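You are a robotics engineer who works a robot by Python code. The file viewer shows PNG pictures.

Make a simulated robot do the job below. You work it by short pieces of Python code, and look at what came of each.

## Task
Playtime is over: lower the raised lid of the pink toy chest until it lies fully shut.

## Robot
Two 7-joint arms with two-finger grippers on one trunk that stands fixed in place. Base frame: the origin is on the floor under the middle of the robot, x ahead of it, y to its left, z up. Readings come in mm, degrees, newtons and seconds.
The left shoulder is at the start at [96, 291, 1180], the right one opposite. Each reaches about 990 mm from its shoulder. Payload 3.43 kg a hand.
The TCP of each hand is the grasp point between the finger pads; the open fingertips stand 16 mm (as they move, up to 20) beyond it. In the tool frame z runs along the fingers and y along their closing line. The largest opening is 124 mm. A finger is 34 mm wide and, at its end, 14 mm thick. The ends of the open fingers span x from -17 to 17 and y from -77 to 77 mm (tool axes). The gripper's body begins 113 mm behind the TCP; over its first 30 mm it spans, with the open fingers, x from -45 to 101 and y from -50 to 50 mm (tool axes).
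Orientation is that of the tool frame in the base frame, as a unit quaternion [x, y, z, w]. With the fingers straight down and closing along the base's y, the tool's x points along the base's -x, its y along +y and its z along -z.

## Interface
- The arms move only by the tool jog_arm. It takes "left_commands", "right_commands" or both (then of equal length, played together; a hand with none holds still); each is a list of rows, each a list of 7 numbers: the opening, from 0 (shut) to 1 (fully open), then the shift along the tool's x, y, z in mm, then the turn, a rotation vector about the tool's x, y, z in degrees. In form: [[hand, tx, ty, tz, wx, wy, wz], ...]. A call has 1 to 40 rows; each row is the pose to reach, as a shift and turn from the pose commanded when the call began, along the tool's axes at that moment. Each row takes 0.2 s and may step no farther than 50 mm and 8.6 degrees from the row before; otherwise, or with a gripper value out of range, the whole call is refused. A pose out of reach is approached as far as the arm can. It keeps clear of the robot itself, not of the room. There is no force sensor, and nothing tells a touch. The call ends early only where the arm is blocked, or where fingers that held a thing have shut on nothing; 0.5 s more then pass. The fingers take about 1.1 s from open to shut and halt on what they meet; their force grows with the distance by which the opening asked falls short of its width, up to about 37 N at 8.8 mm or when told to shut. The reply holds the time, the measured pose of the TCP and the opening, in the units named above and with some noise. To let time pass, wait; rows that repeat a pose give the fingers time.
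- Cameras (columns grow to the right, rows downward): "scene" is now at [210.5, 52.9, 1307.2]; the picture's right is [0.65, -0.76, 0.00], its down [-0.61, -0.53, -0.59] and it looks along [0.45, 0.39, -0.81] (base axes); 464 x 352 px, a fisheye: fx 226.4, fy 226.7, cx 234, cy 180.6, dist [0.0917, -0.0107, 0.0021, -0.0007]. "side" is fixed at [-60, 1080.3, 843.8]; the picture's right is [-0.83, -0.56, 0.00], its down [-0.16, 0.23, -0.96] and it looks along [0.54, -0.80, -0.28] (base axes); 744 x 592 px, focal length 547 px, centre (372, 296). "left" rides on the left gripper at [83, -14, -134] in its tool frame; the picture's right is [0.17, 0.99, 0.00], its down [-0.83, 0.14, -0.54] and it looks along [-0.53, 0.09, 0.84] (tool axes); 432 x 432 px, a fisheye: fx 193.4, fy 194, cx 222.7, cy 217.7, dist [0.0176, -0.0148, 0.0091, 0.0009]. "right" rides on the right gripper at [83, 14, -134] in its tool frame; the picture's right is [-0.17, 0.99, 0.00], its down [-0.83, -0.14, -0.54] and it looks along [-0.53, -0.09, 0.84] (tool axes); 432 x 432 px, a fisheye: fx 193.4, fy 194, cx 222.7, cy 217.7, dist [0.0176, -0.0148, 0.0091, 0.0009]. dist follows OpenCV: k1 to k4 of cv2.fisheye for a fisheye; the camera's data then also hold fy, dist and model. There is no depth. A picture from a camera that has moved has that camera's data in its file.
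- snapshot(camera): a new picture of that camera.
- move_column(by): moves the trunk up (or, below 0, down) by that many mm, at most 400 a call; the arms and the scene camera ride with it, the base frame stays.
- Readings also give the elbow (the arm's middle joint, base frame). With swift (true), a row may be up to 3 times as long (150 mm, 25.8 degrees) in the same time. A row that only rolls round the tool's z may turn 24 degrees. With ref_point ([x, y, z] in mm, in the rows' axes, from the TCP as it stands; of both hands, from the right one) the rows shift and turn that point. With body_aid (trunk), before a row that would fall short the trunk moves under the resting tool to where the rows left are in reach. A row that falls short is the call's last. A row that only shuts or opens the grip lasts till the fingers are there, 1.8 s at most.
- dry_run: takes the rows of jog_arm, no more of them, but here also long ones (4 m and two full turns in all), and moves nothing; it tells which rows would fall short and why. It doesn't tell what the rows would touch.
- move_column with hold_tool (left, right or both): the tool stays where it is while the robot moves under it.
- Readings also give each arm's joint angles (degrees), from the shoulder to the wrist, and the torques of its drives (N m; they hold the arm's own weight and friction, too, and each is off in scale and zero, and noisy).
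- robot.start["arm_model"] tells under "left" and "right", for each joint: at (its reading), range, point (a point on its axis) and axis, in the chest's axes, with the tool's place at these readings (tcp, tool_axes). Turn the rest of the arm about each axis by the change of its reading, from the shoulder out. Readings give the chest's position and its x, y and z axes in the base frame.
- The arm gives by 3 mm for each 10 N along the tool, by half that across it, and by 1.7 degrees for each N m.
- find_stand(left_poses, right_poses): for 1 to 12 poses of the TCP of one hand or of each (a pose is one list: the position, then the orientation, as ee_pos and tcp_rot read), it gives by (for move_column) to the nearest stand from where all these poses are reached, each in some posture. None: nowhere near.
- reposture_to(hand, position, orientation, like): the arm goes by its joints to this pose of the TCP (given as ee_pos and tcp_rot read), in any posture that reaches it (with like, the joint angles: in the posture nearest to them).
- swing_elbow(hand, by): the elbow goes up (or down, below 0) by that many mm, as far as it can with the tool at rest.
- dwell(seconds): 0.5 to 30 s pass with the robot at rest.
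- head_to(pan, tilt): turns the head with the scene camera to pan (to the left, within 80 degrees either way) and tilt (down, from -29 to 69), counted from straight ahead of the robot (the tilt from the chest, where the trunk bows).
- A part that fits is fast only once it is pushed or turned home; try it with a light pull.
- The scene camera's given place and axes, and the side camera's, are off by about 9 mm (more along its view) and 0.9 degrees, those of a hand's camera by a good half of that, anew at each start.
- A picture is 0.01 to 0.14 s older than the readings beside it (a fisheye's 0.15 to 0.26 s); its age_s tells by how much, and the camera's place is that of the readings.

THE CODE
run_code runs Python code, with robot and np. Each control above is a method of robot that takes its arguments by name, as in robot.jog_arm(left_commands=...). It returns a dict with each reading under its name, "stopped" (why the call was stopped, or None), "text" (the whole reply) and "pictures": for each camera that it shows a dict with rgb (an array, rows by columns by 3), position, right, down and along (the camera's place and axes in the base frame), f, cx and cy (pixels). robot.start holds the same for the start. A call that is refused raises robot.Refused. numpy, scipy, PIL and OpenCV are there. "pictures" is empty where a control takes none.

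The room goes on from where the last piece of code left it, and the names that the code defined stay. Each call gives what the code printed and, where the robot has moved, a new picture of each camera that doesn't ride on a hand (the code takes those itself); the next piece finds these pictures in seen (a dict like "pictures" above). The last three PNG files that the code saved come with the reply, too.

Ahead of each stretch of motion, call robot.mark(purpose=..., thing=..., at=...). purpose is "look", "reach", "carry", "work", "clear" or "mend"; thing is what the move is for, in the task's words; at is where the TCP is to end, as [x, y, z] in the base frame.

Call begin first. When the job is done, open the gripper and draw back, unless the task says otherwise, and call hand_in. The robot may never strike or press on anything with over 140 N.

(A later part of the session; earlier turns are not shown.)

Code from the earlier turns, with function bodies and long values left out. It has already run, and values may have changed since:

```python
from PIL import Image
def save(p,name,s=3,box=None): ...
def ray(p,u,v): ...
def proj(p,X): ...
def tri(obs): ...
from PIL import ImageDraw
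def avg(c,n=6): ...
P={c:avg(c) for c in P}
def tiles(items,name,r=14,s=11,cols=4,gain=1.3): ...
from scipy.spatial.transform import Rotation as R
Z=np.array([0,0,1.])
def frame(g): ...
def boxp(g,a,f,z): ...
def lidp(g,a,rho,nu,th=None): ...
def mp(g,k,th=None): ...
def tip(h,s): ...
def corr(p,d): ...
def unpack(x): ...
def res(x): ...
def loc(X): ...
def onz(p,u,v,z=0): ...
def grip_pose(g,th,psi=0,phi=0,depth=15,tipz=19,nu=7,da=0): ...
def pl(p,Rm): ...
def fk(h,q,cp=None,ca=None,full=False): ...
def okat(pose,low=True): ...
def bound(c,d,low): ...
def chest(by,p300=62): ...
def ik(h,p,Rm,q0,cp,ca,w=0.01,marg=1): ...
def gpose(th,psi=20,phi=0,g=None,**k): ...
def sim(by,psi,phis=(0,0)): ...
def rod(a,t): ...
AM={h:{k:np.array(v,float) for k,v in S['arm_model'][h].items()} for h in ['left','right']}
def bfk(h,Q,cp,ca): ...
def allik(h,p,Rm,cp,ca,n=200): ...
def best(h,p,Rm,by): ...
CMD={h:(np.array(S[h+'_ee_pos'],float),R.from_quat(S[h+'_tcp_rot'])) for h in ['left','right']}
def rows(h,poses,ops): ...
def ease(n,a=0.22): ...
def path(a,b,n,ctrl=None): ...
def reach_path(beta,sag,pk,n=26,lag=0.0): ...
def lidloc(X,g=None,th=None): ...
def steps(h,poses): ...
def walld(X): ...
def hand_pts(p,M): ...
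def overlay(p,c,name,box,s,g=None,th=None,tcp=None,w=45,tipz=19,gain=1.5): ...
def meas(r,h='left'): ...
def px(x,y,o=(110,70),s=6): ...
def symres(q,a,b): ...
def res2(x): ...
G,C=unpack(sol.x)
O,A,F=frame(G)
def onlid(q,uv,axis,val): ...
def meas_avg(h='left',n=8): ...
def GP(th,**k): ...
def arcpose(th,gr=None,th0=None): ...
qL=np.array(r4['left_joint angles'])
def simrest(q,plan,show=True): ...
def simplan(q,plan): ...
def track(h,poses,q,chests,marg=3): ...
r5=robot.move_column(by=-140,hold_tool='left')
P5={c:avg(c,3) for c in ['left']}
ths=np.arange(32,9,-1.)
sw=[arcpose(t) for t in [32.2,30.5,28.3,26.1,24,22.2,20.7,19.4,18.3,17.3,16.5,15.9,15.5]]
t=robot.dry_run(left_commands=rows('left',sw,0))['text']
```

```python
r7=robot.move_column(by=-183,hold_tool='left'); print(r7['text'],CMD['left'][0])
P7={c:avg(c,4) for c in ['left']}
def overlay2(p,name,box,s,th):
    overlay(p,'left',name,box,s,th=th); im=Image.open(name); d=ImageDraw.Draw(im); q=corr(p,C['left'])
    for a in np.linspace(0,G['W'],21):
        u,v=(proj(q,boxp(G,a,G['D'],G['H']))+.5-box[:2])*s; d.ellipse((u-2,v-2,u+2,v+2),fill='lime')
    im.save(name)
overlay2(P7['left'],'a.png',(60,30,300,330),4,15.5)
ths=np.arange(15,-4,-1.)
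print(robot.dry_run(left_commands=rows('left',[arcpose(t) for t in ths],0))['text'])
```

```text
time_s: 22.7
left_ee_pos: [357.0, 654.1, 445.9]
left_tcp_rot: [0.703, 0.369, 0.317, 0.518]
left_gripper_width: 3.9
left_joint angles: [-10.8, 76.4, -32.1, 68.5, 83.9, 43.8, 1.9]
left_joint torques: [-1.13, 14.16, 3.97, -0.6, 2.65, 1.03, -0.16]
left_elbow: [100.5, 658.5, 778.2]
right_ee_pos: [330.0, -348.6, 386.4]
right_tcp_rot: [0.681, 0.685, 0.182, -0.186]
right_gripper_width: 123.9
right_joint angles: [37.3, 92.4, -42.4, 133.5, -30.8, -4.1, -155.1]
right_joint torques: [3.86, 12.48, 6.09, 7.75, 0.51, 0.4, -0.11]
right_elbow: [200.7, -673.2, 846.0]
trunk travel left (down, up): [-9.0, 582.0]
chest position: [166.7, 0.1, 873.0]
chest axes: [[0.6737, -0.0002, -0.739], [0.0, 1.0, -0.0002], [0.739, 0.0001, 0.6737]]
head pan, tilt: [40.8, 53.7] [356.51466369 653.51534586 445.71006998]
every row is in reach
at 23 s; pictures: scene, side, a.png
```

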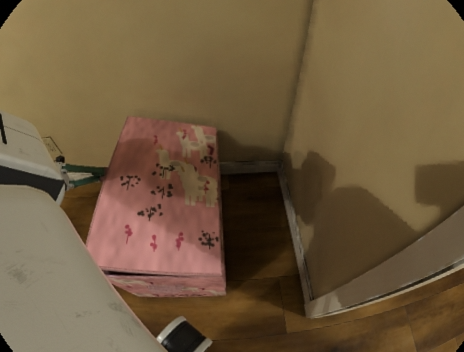

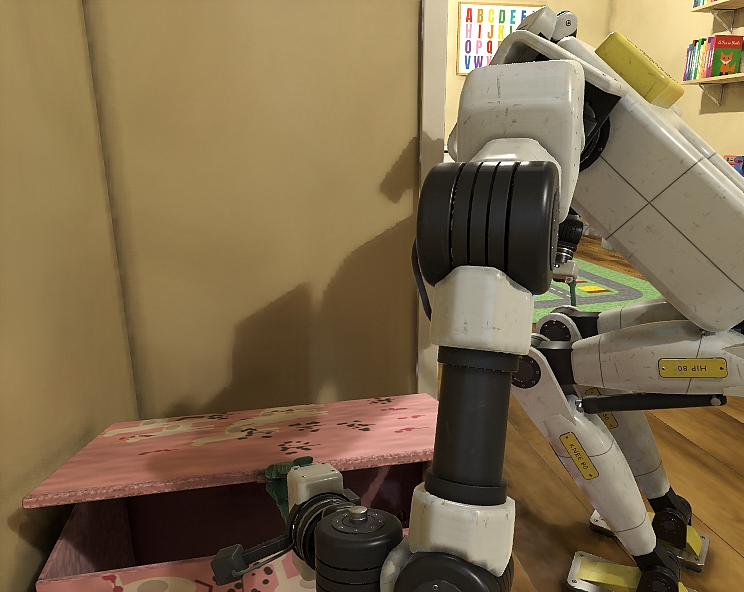

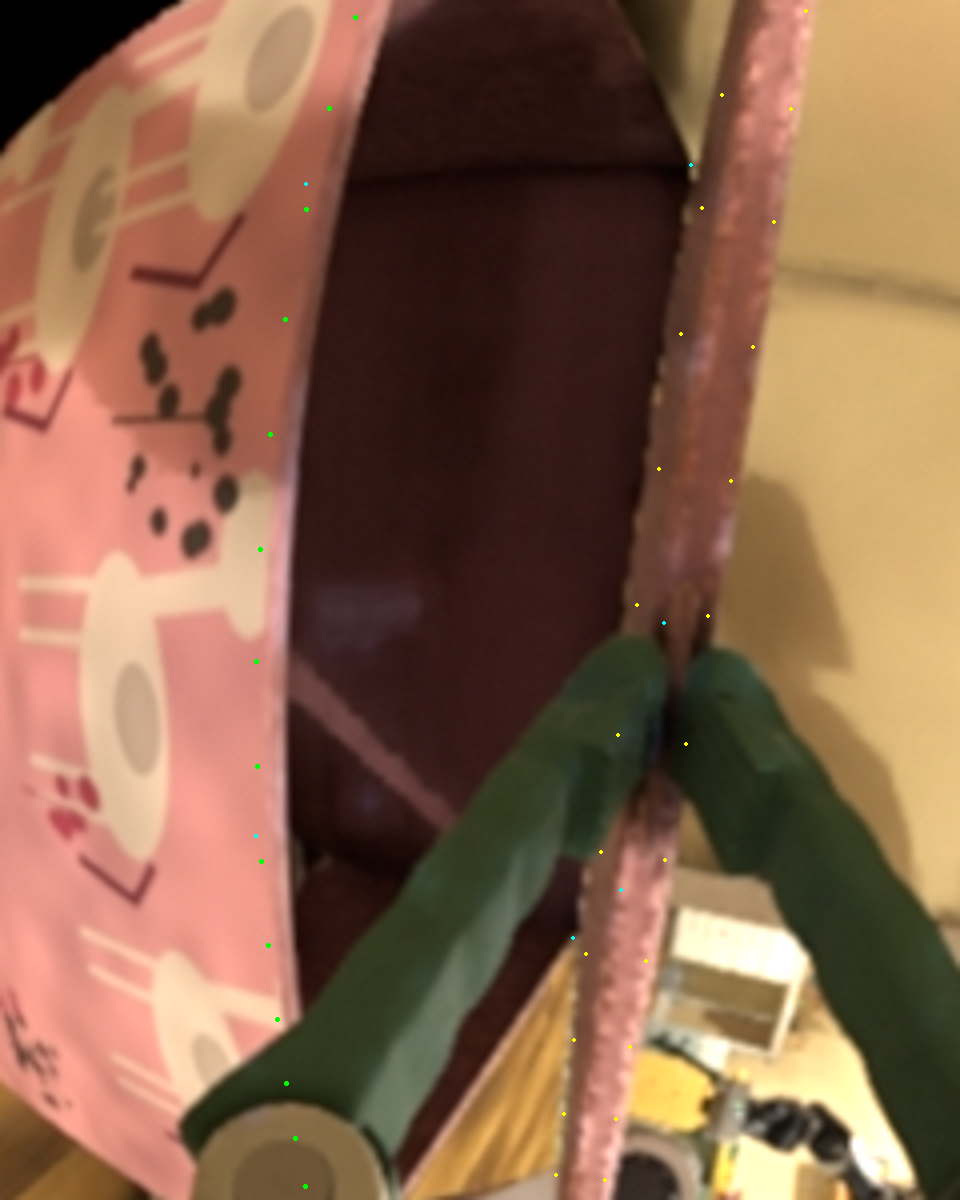

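```python
sw=[arcpose(t) for t in [14.7,13.2,11.3,9.3,7.4,5.7,4.2,3,2,1.3,0.7,0.3]]
t=robot.dry_run(left_commands=rows('left',sw,0))['text']; print(t)
if t.startswith('every'):
    r8=robot.jog_arm(left_commands=rows('left',sw,0)); print(r8['text'],sw[-1][0],sw[-1][1].as_quat()); CMD['left']=sw[-1]
    P8={c:avg(c,4) for c in ['left','side','scene']}
    save(P8['left'],'a.png',4,(110,0,330,330))
    save(P8['side'],'b.png',8,(20,520,160,592))
    save(P8['scene'],'c.png',6,(70,230,250,320))
```

```text
every row is in reach
time_s: 25.5
left_ee_pos: [347.9, 661.2, 342.2]
left_tcp_rot: [0.621, 0.341, 0.34, 0.619]
left_gripper_width: 3.9
left_joint angles: [25.8, 42.2, -3.2, 26.5, 39.4, 103.0, -14.1]
left_joint torques: [-0.23, 18.43, 3.77, 2.38, 1.09, 1.03, -0.28]
left_elbow: [105.6, 547.6, 581.3]
right_ee_pos: [330.3, -348.7, 386.3]
right_tcp_rot: [0.681, 0.685, 0.181, -0.185]
right_gripper_width: 123.9
right_joint angles: [37.3, 92.4, -42.4, 133.5, -30.8, -4.1, -155.1]
right_joint torques: [3.5, 12.61, 5.52, 8.28, 0.63, 0.53, 0.01]
right_elbow: [200.7, -673.2, 846.0]
left joints allow a turn about the tool's z of: [130.0, -240.0]
trunk travel left (down, up): [-9.0, 582.0]
chest position: [166.8, 0.2, 872.7]
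chest axes: [[0.6737, -0.0003, -0.739], [0.0, 1.0, -0.0003], [0.739, 0.0002, 0.6737]]
head pan, tilt: [40.8, 53.7] [348.15254624 661.8612736  342.0941842 ] [0.62006049 0.34362171 0.34259946 0.61650201]
at 25 s; pictures: scene, side, a.png, b.png, c.png
```

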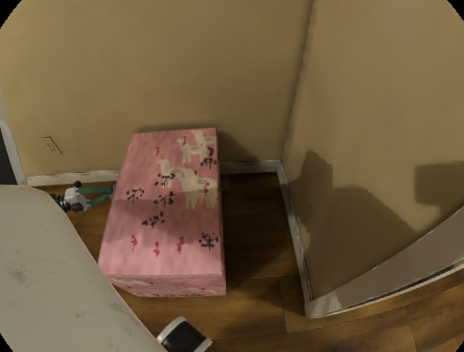

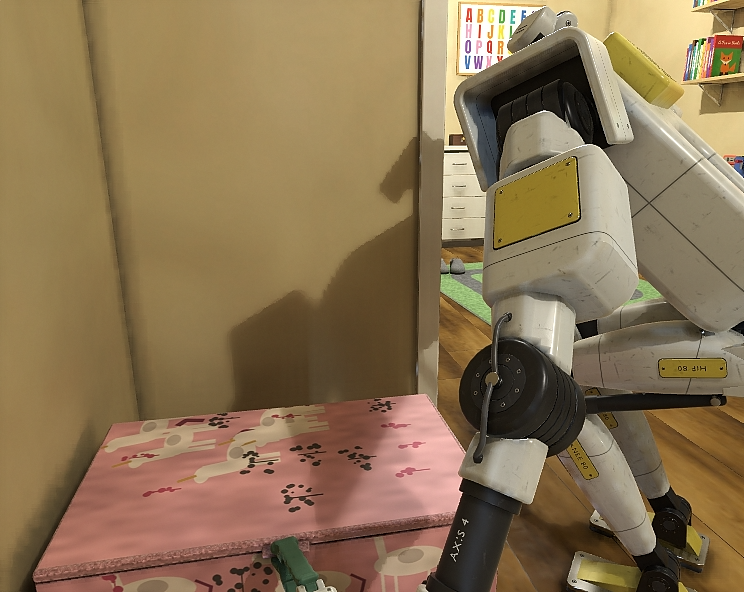

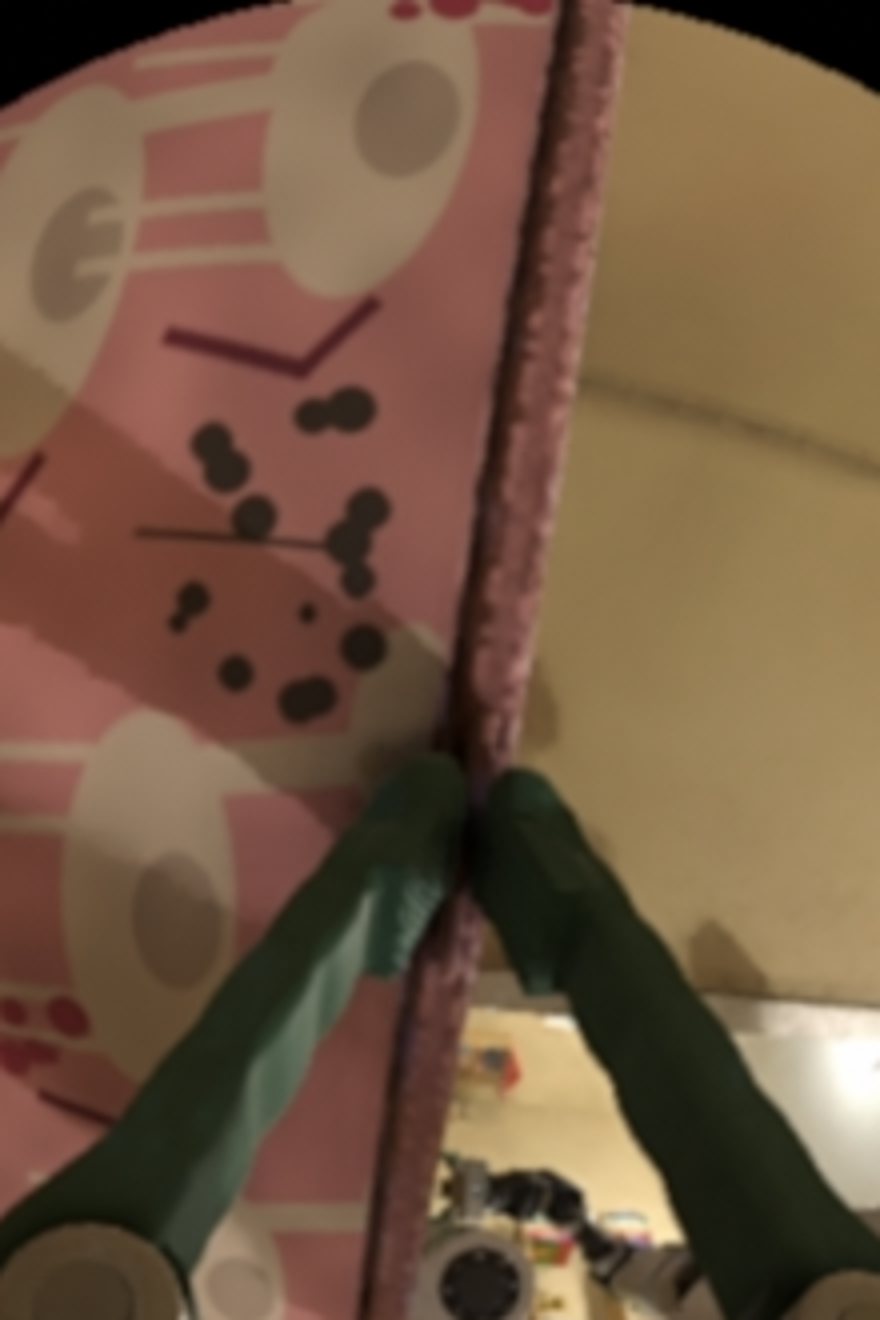

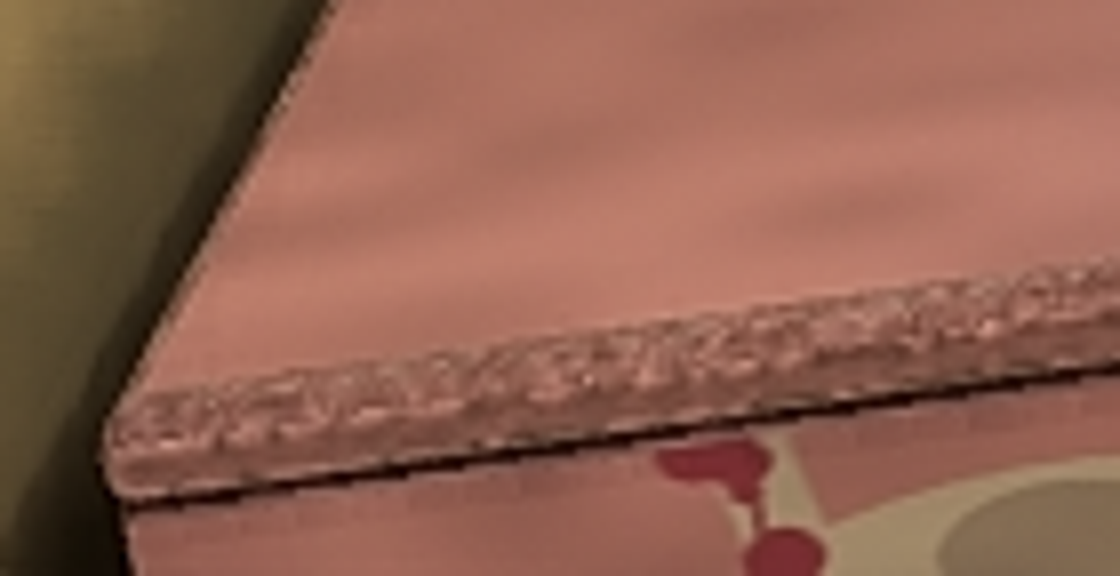

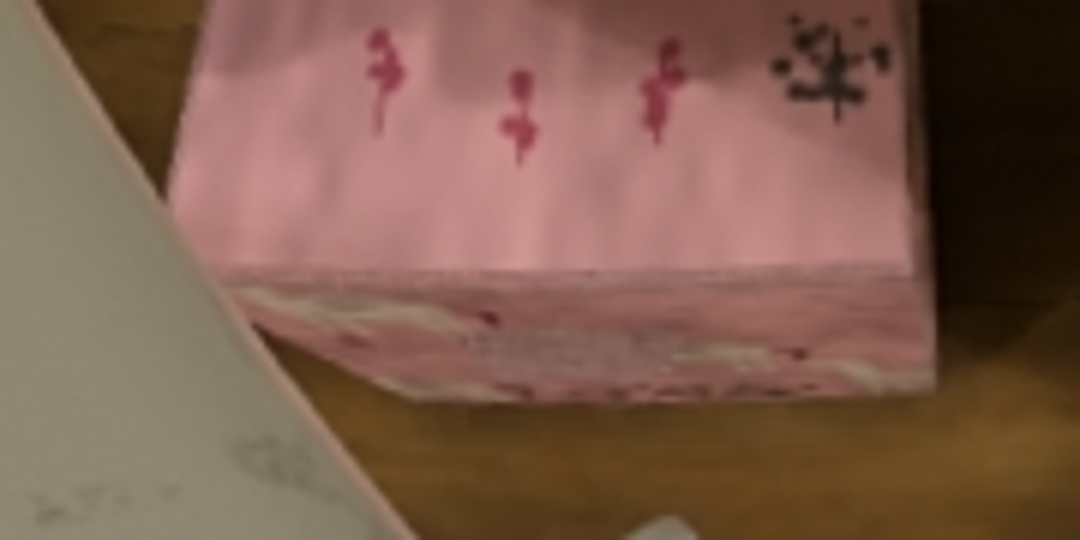

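```python
sw=[arcpose(t) for t in [0.0,-0.25]]
r9=robot.jog_arm(left_commands=rows('left',sw,0)); print(r9['text'],sw[-1][0]); CMD['left']=sw[-1]
P9={c:avg(c,4) for c in ['left','side']}
def pair(ps,box,s,name):
    ims=[Image.fromarray(p['rgb'].astype(np.uint8)).crop(box) for p in ps]; w,h=ims[0].size
    o=Image.new('RGB',(len(ims)*(w*s+6),h*s))
    for i,im in enumerate(ims): o.paste(im.resize((w*s,h*s),Image.BICUBIC),(i*(w*s+6),0))
    o.save(name)
pair([P8['left'],P9['left']],(190,90,260,220),8,'a.png'); pair([P8['side'],P9['side']],(25,550,85,592),10,'b.png')
```

```text
time_s: 26.2
left_ee_pos: [348.9, 662.7, 341.5]
left_tcp_rot: [0.616, 0.339, 0.344, 0.623]
left_gripper_width: 3.9
left_joint angles: [25.9, 42.5, -3.5, 26.4, 34.2, 103.1, -18.9]
left_joint torques: [-1.34, 16.47, 2.99, -0.34, 0.84, -1.36, -0.25]
left_elbow: [102.6, 547.3, 579.7]
right_ee_pos: [330.0, -349.1, 386.2]
right_tcp_rot: [0.681, 0.685, 0.182, -0.186]
right_gripper_width: 123.9
right_joint angles: [37.3, 92.5, -42.5, 133.5, -30.7, -4.1, -155.1]
right_joint torques: [2.7, 12.87, 5.43, 7.77, 0.67, 0.61, -0.12]
right_elbow: [200.7, -673.2, 846.0]
left joints allow a turn about the tool's z of: [130.0, -230.0]
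trunk travel left (down, up): [-9.0, 582.0]
chest position: [164.8, -0.0, 871.3]
chest axes: [[0.6742, 0.0006, -0.7385], [0.0, 1.0, 0.0007], [0.7385, -0.0005, 0.6742]]
head pan, tilt: [40.8, 53.7] [348.21659939 661.79734447 338.3106404 ]
at 26 s; pictures: scene, side, a.png, b.png
```

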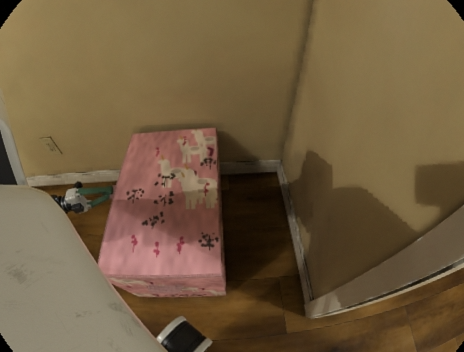

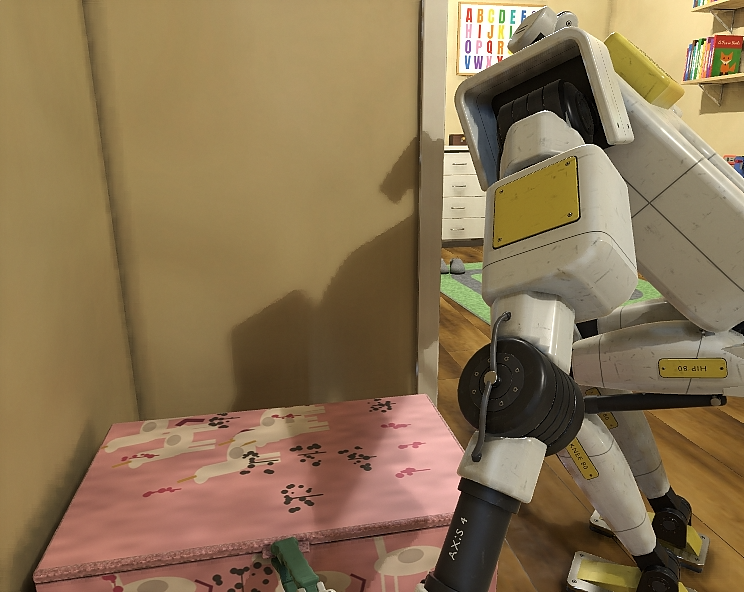

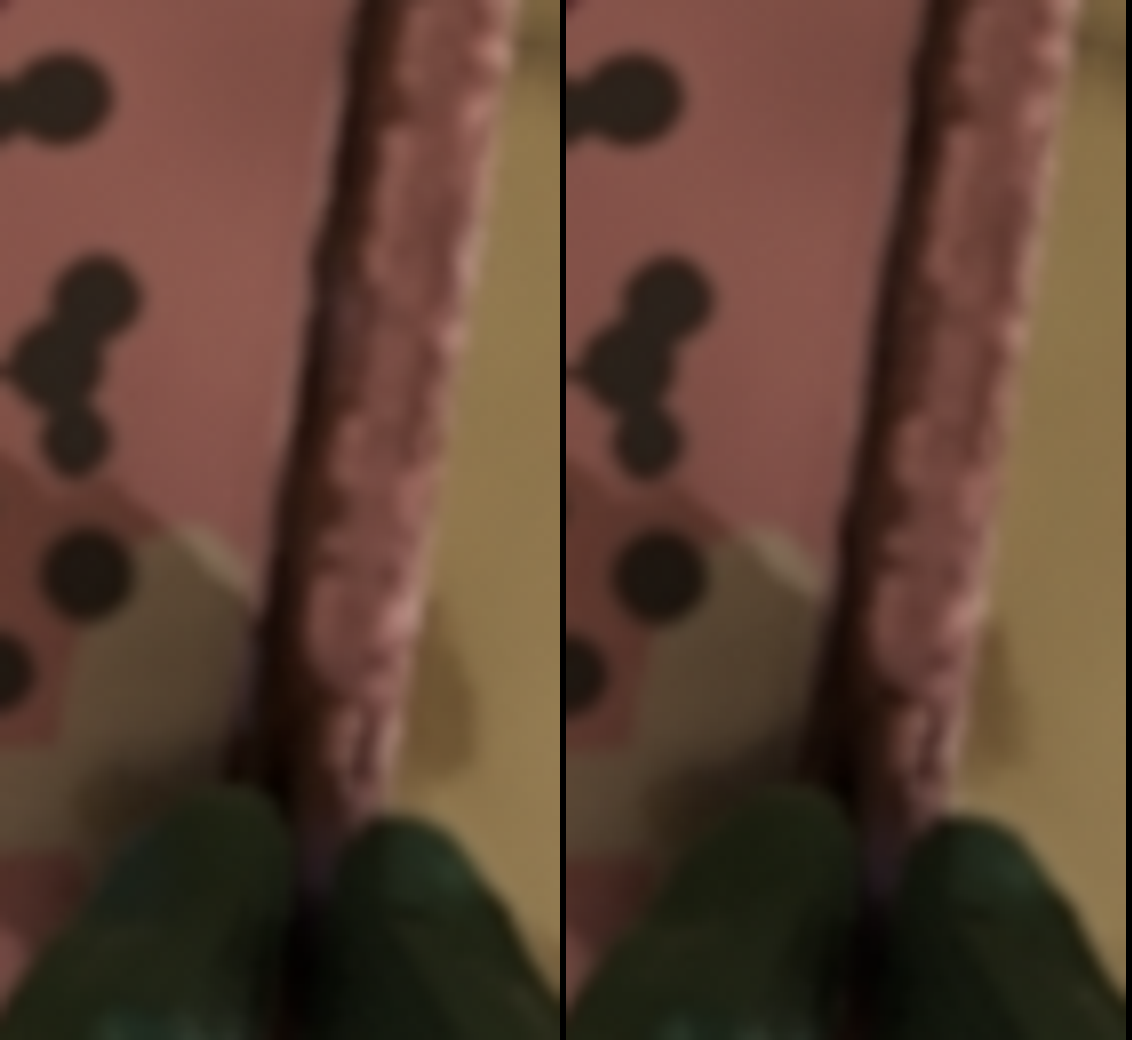

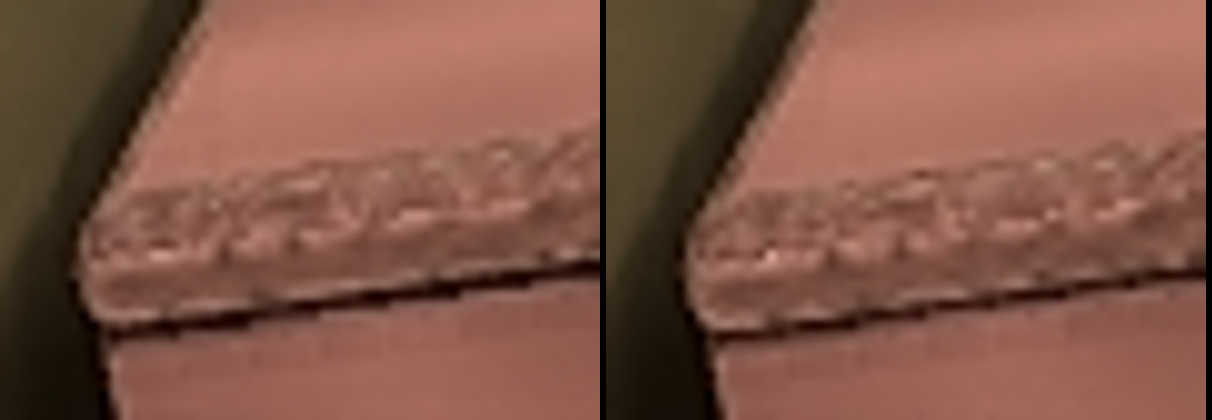

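```python
p0,R0=CMD['left']
offs=[(0,0,0,0,0.17),(6,-1,2,0,0.22),(16,-4,3,0,0.32),(29,-9,6,1,0.47),(43,-16,15,3,0.65),(56,-25,32,6,0.83),(67,-35,56,10,1),(75,-45,84,14,1),(80,-53,110,18,1),(83,-58,128,21,1),(84,-60,135,22,1)]
out=[(p0+f*F+a*A+z*Z,R.from_rotvec(A*np.radians(t))*R0) for f,a,z,t,o in offs]; ops=[o[4] for o in offs]
t=robot.dry_run(left_commands=rows('left',out,ops))['text']; print(t)
if t.startswith('every'):
    robot.mark(purpose='clear',thing='lid of the pink toy chest',at=[float(v) for v in out[-1][0]])
    r10=robot.jog_arm(left_commands=rows('left',out,ops)); print(r10['text']); CMD['left']=out[-1]
    P10={c:avg(c,4) for c in ['left','side']}
    save(P10['left'],'a.png',2.5); pair([P['side'],P9['side'],P10['side']],(25,550,85,592),8,'b.png')
```

```text
every row is in reach
time_s: 29.3
left_ee_pos: [249.5, 677.9, 472.5]
left_tcp_rot: [0.735, 0.375, 0.3, 0.478]
left_gripper_width: 123.3
left_joint angles: [-44.9, 61.5, 12.6, 74.9, 63.7, 63.1, -11.5]
left_joint torques: [-9.43, -1.84, 4.3, -3.15, 1.64, 0.22, -0.12]
left_elbow: [-2.5, 632.6, 834.6]
right_ee_pos: [330.1, -349.0, 386.2]
right_tcp_rot: [0.681, 0.685, 0.182, -0.186]
right_gripper_width: 123.9
right_joint angles: [37.2, 92.6, -42.5, 133.6, -30.7, -4.0, -155.1]
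right_joint torques: [2.97, 12.66, 5.55, 7.74, 0.74, 0.57, -0.1]
right_elbow: [200.7, -673.2, 846.0]
left joints allow a turn about the tool's z of: [170.0, -280.0]
trunk travel left (down, up): [-9.0, 582.0]
chest position: [165.7, 0.4, 871.0]
chest axes: [[0.6737, 0.0001, -0.739], [0.0, 1.0, 0.0001], [0.739, -0.0001, 0.6737]]
head pan, tilt: [40.8, 53.7]
at 29 s; pictures: scene, side, a.png, b.png
```

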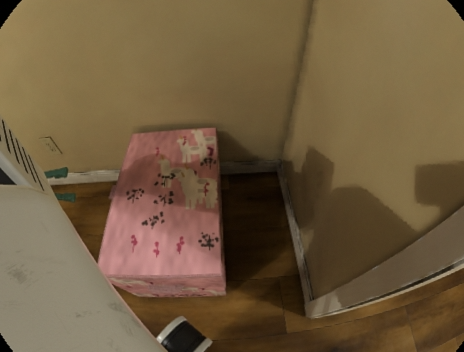

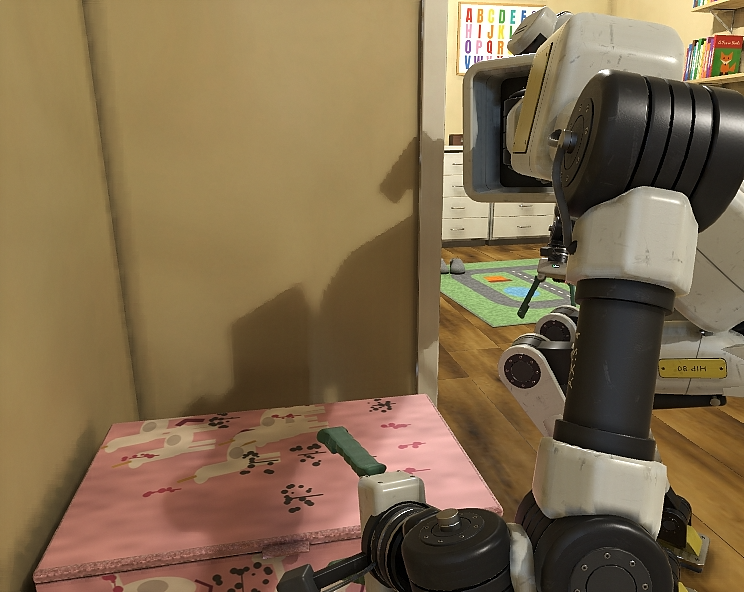

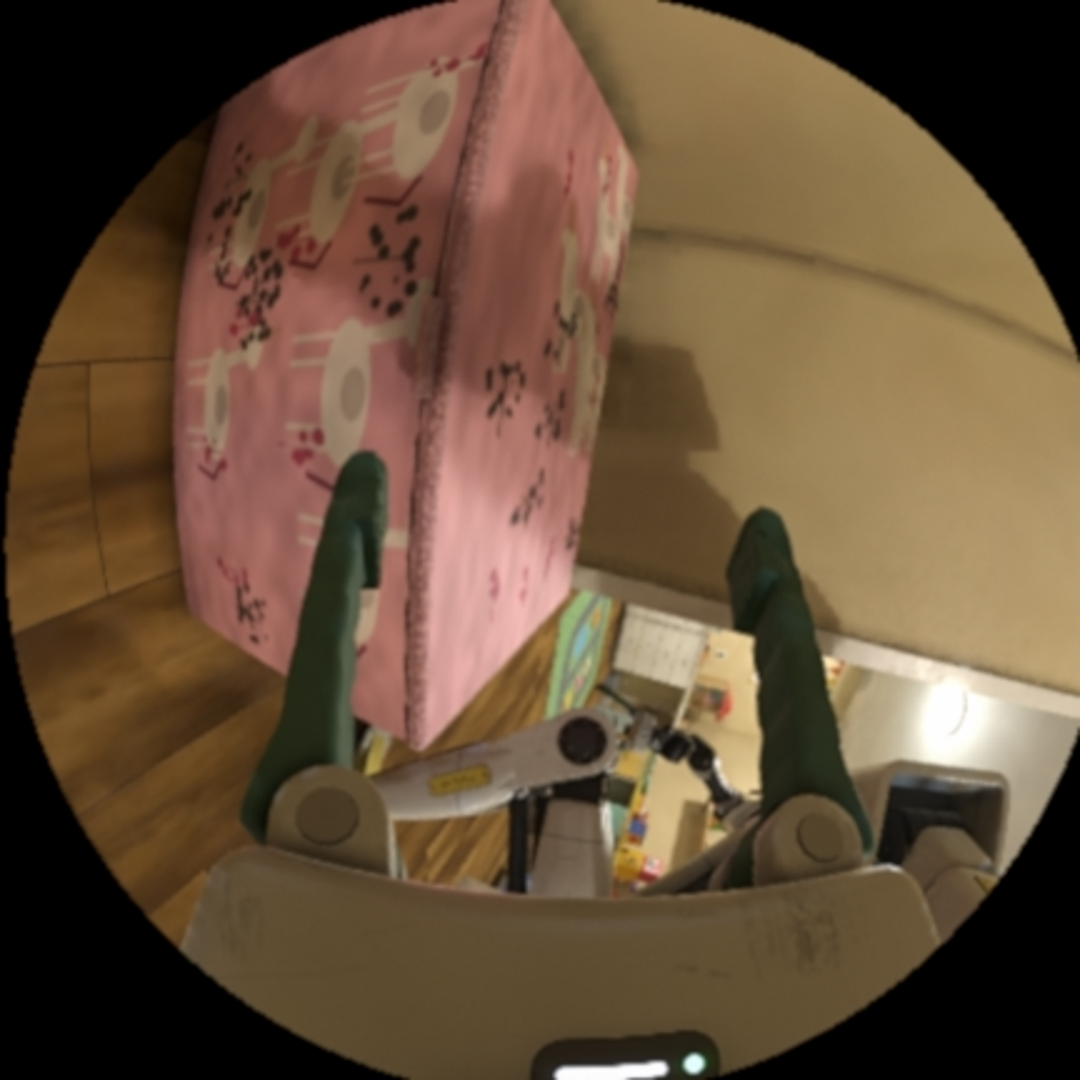

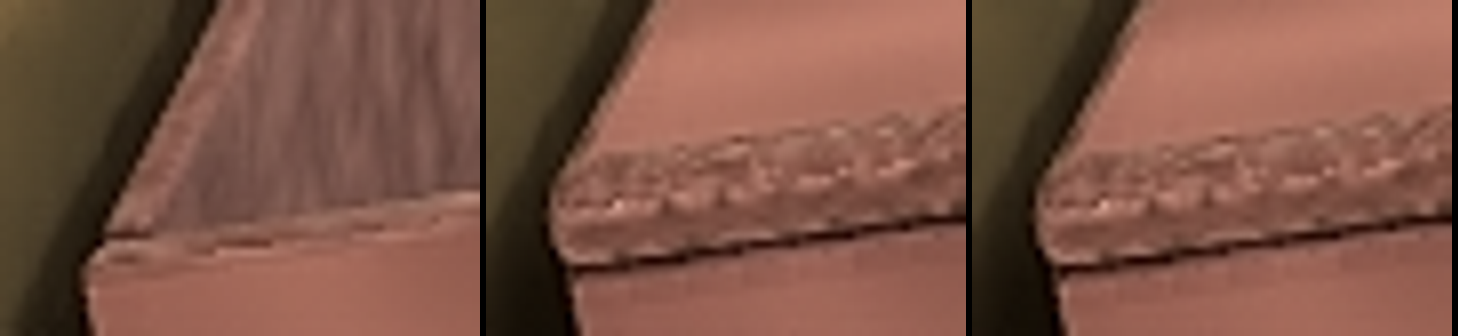

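Request:
hand_in()

```text
Handed in.
```

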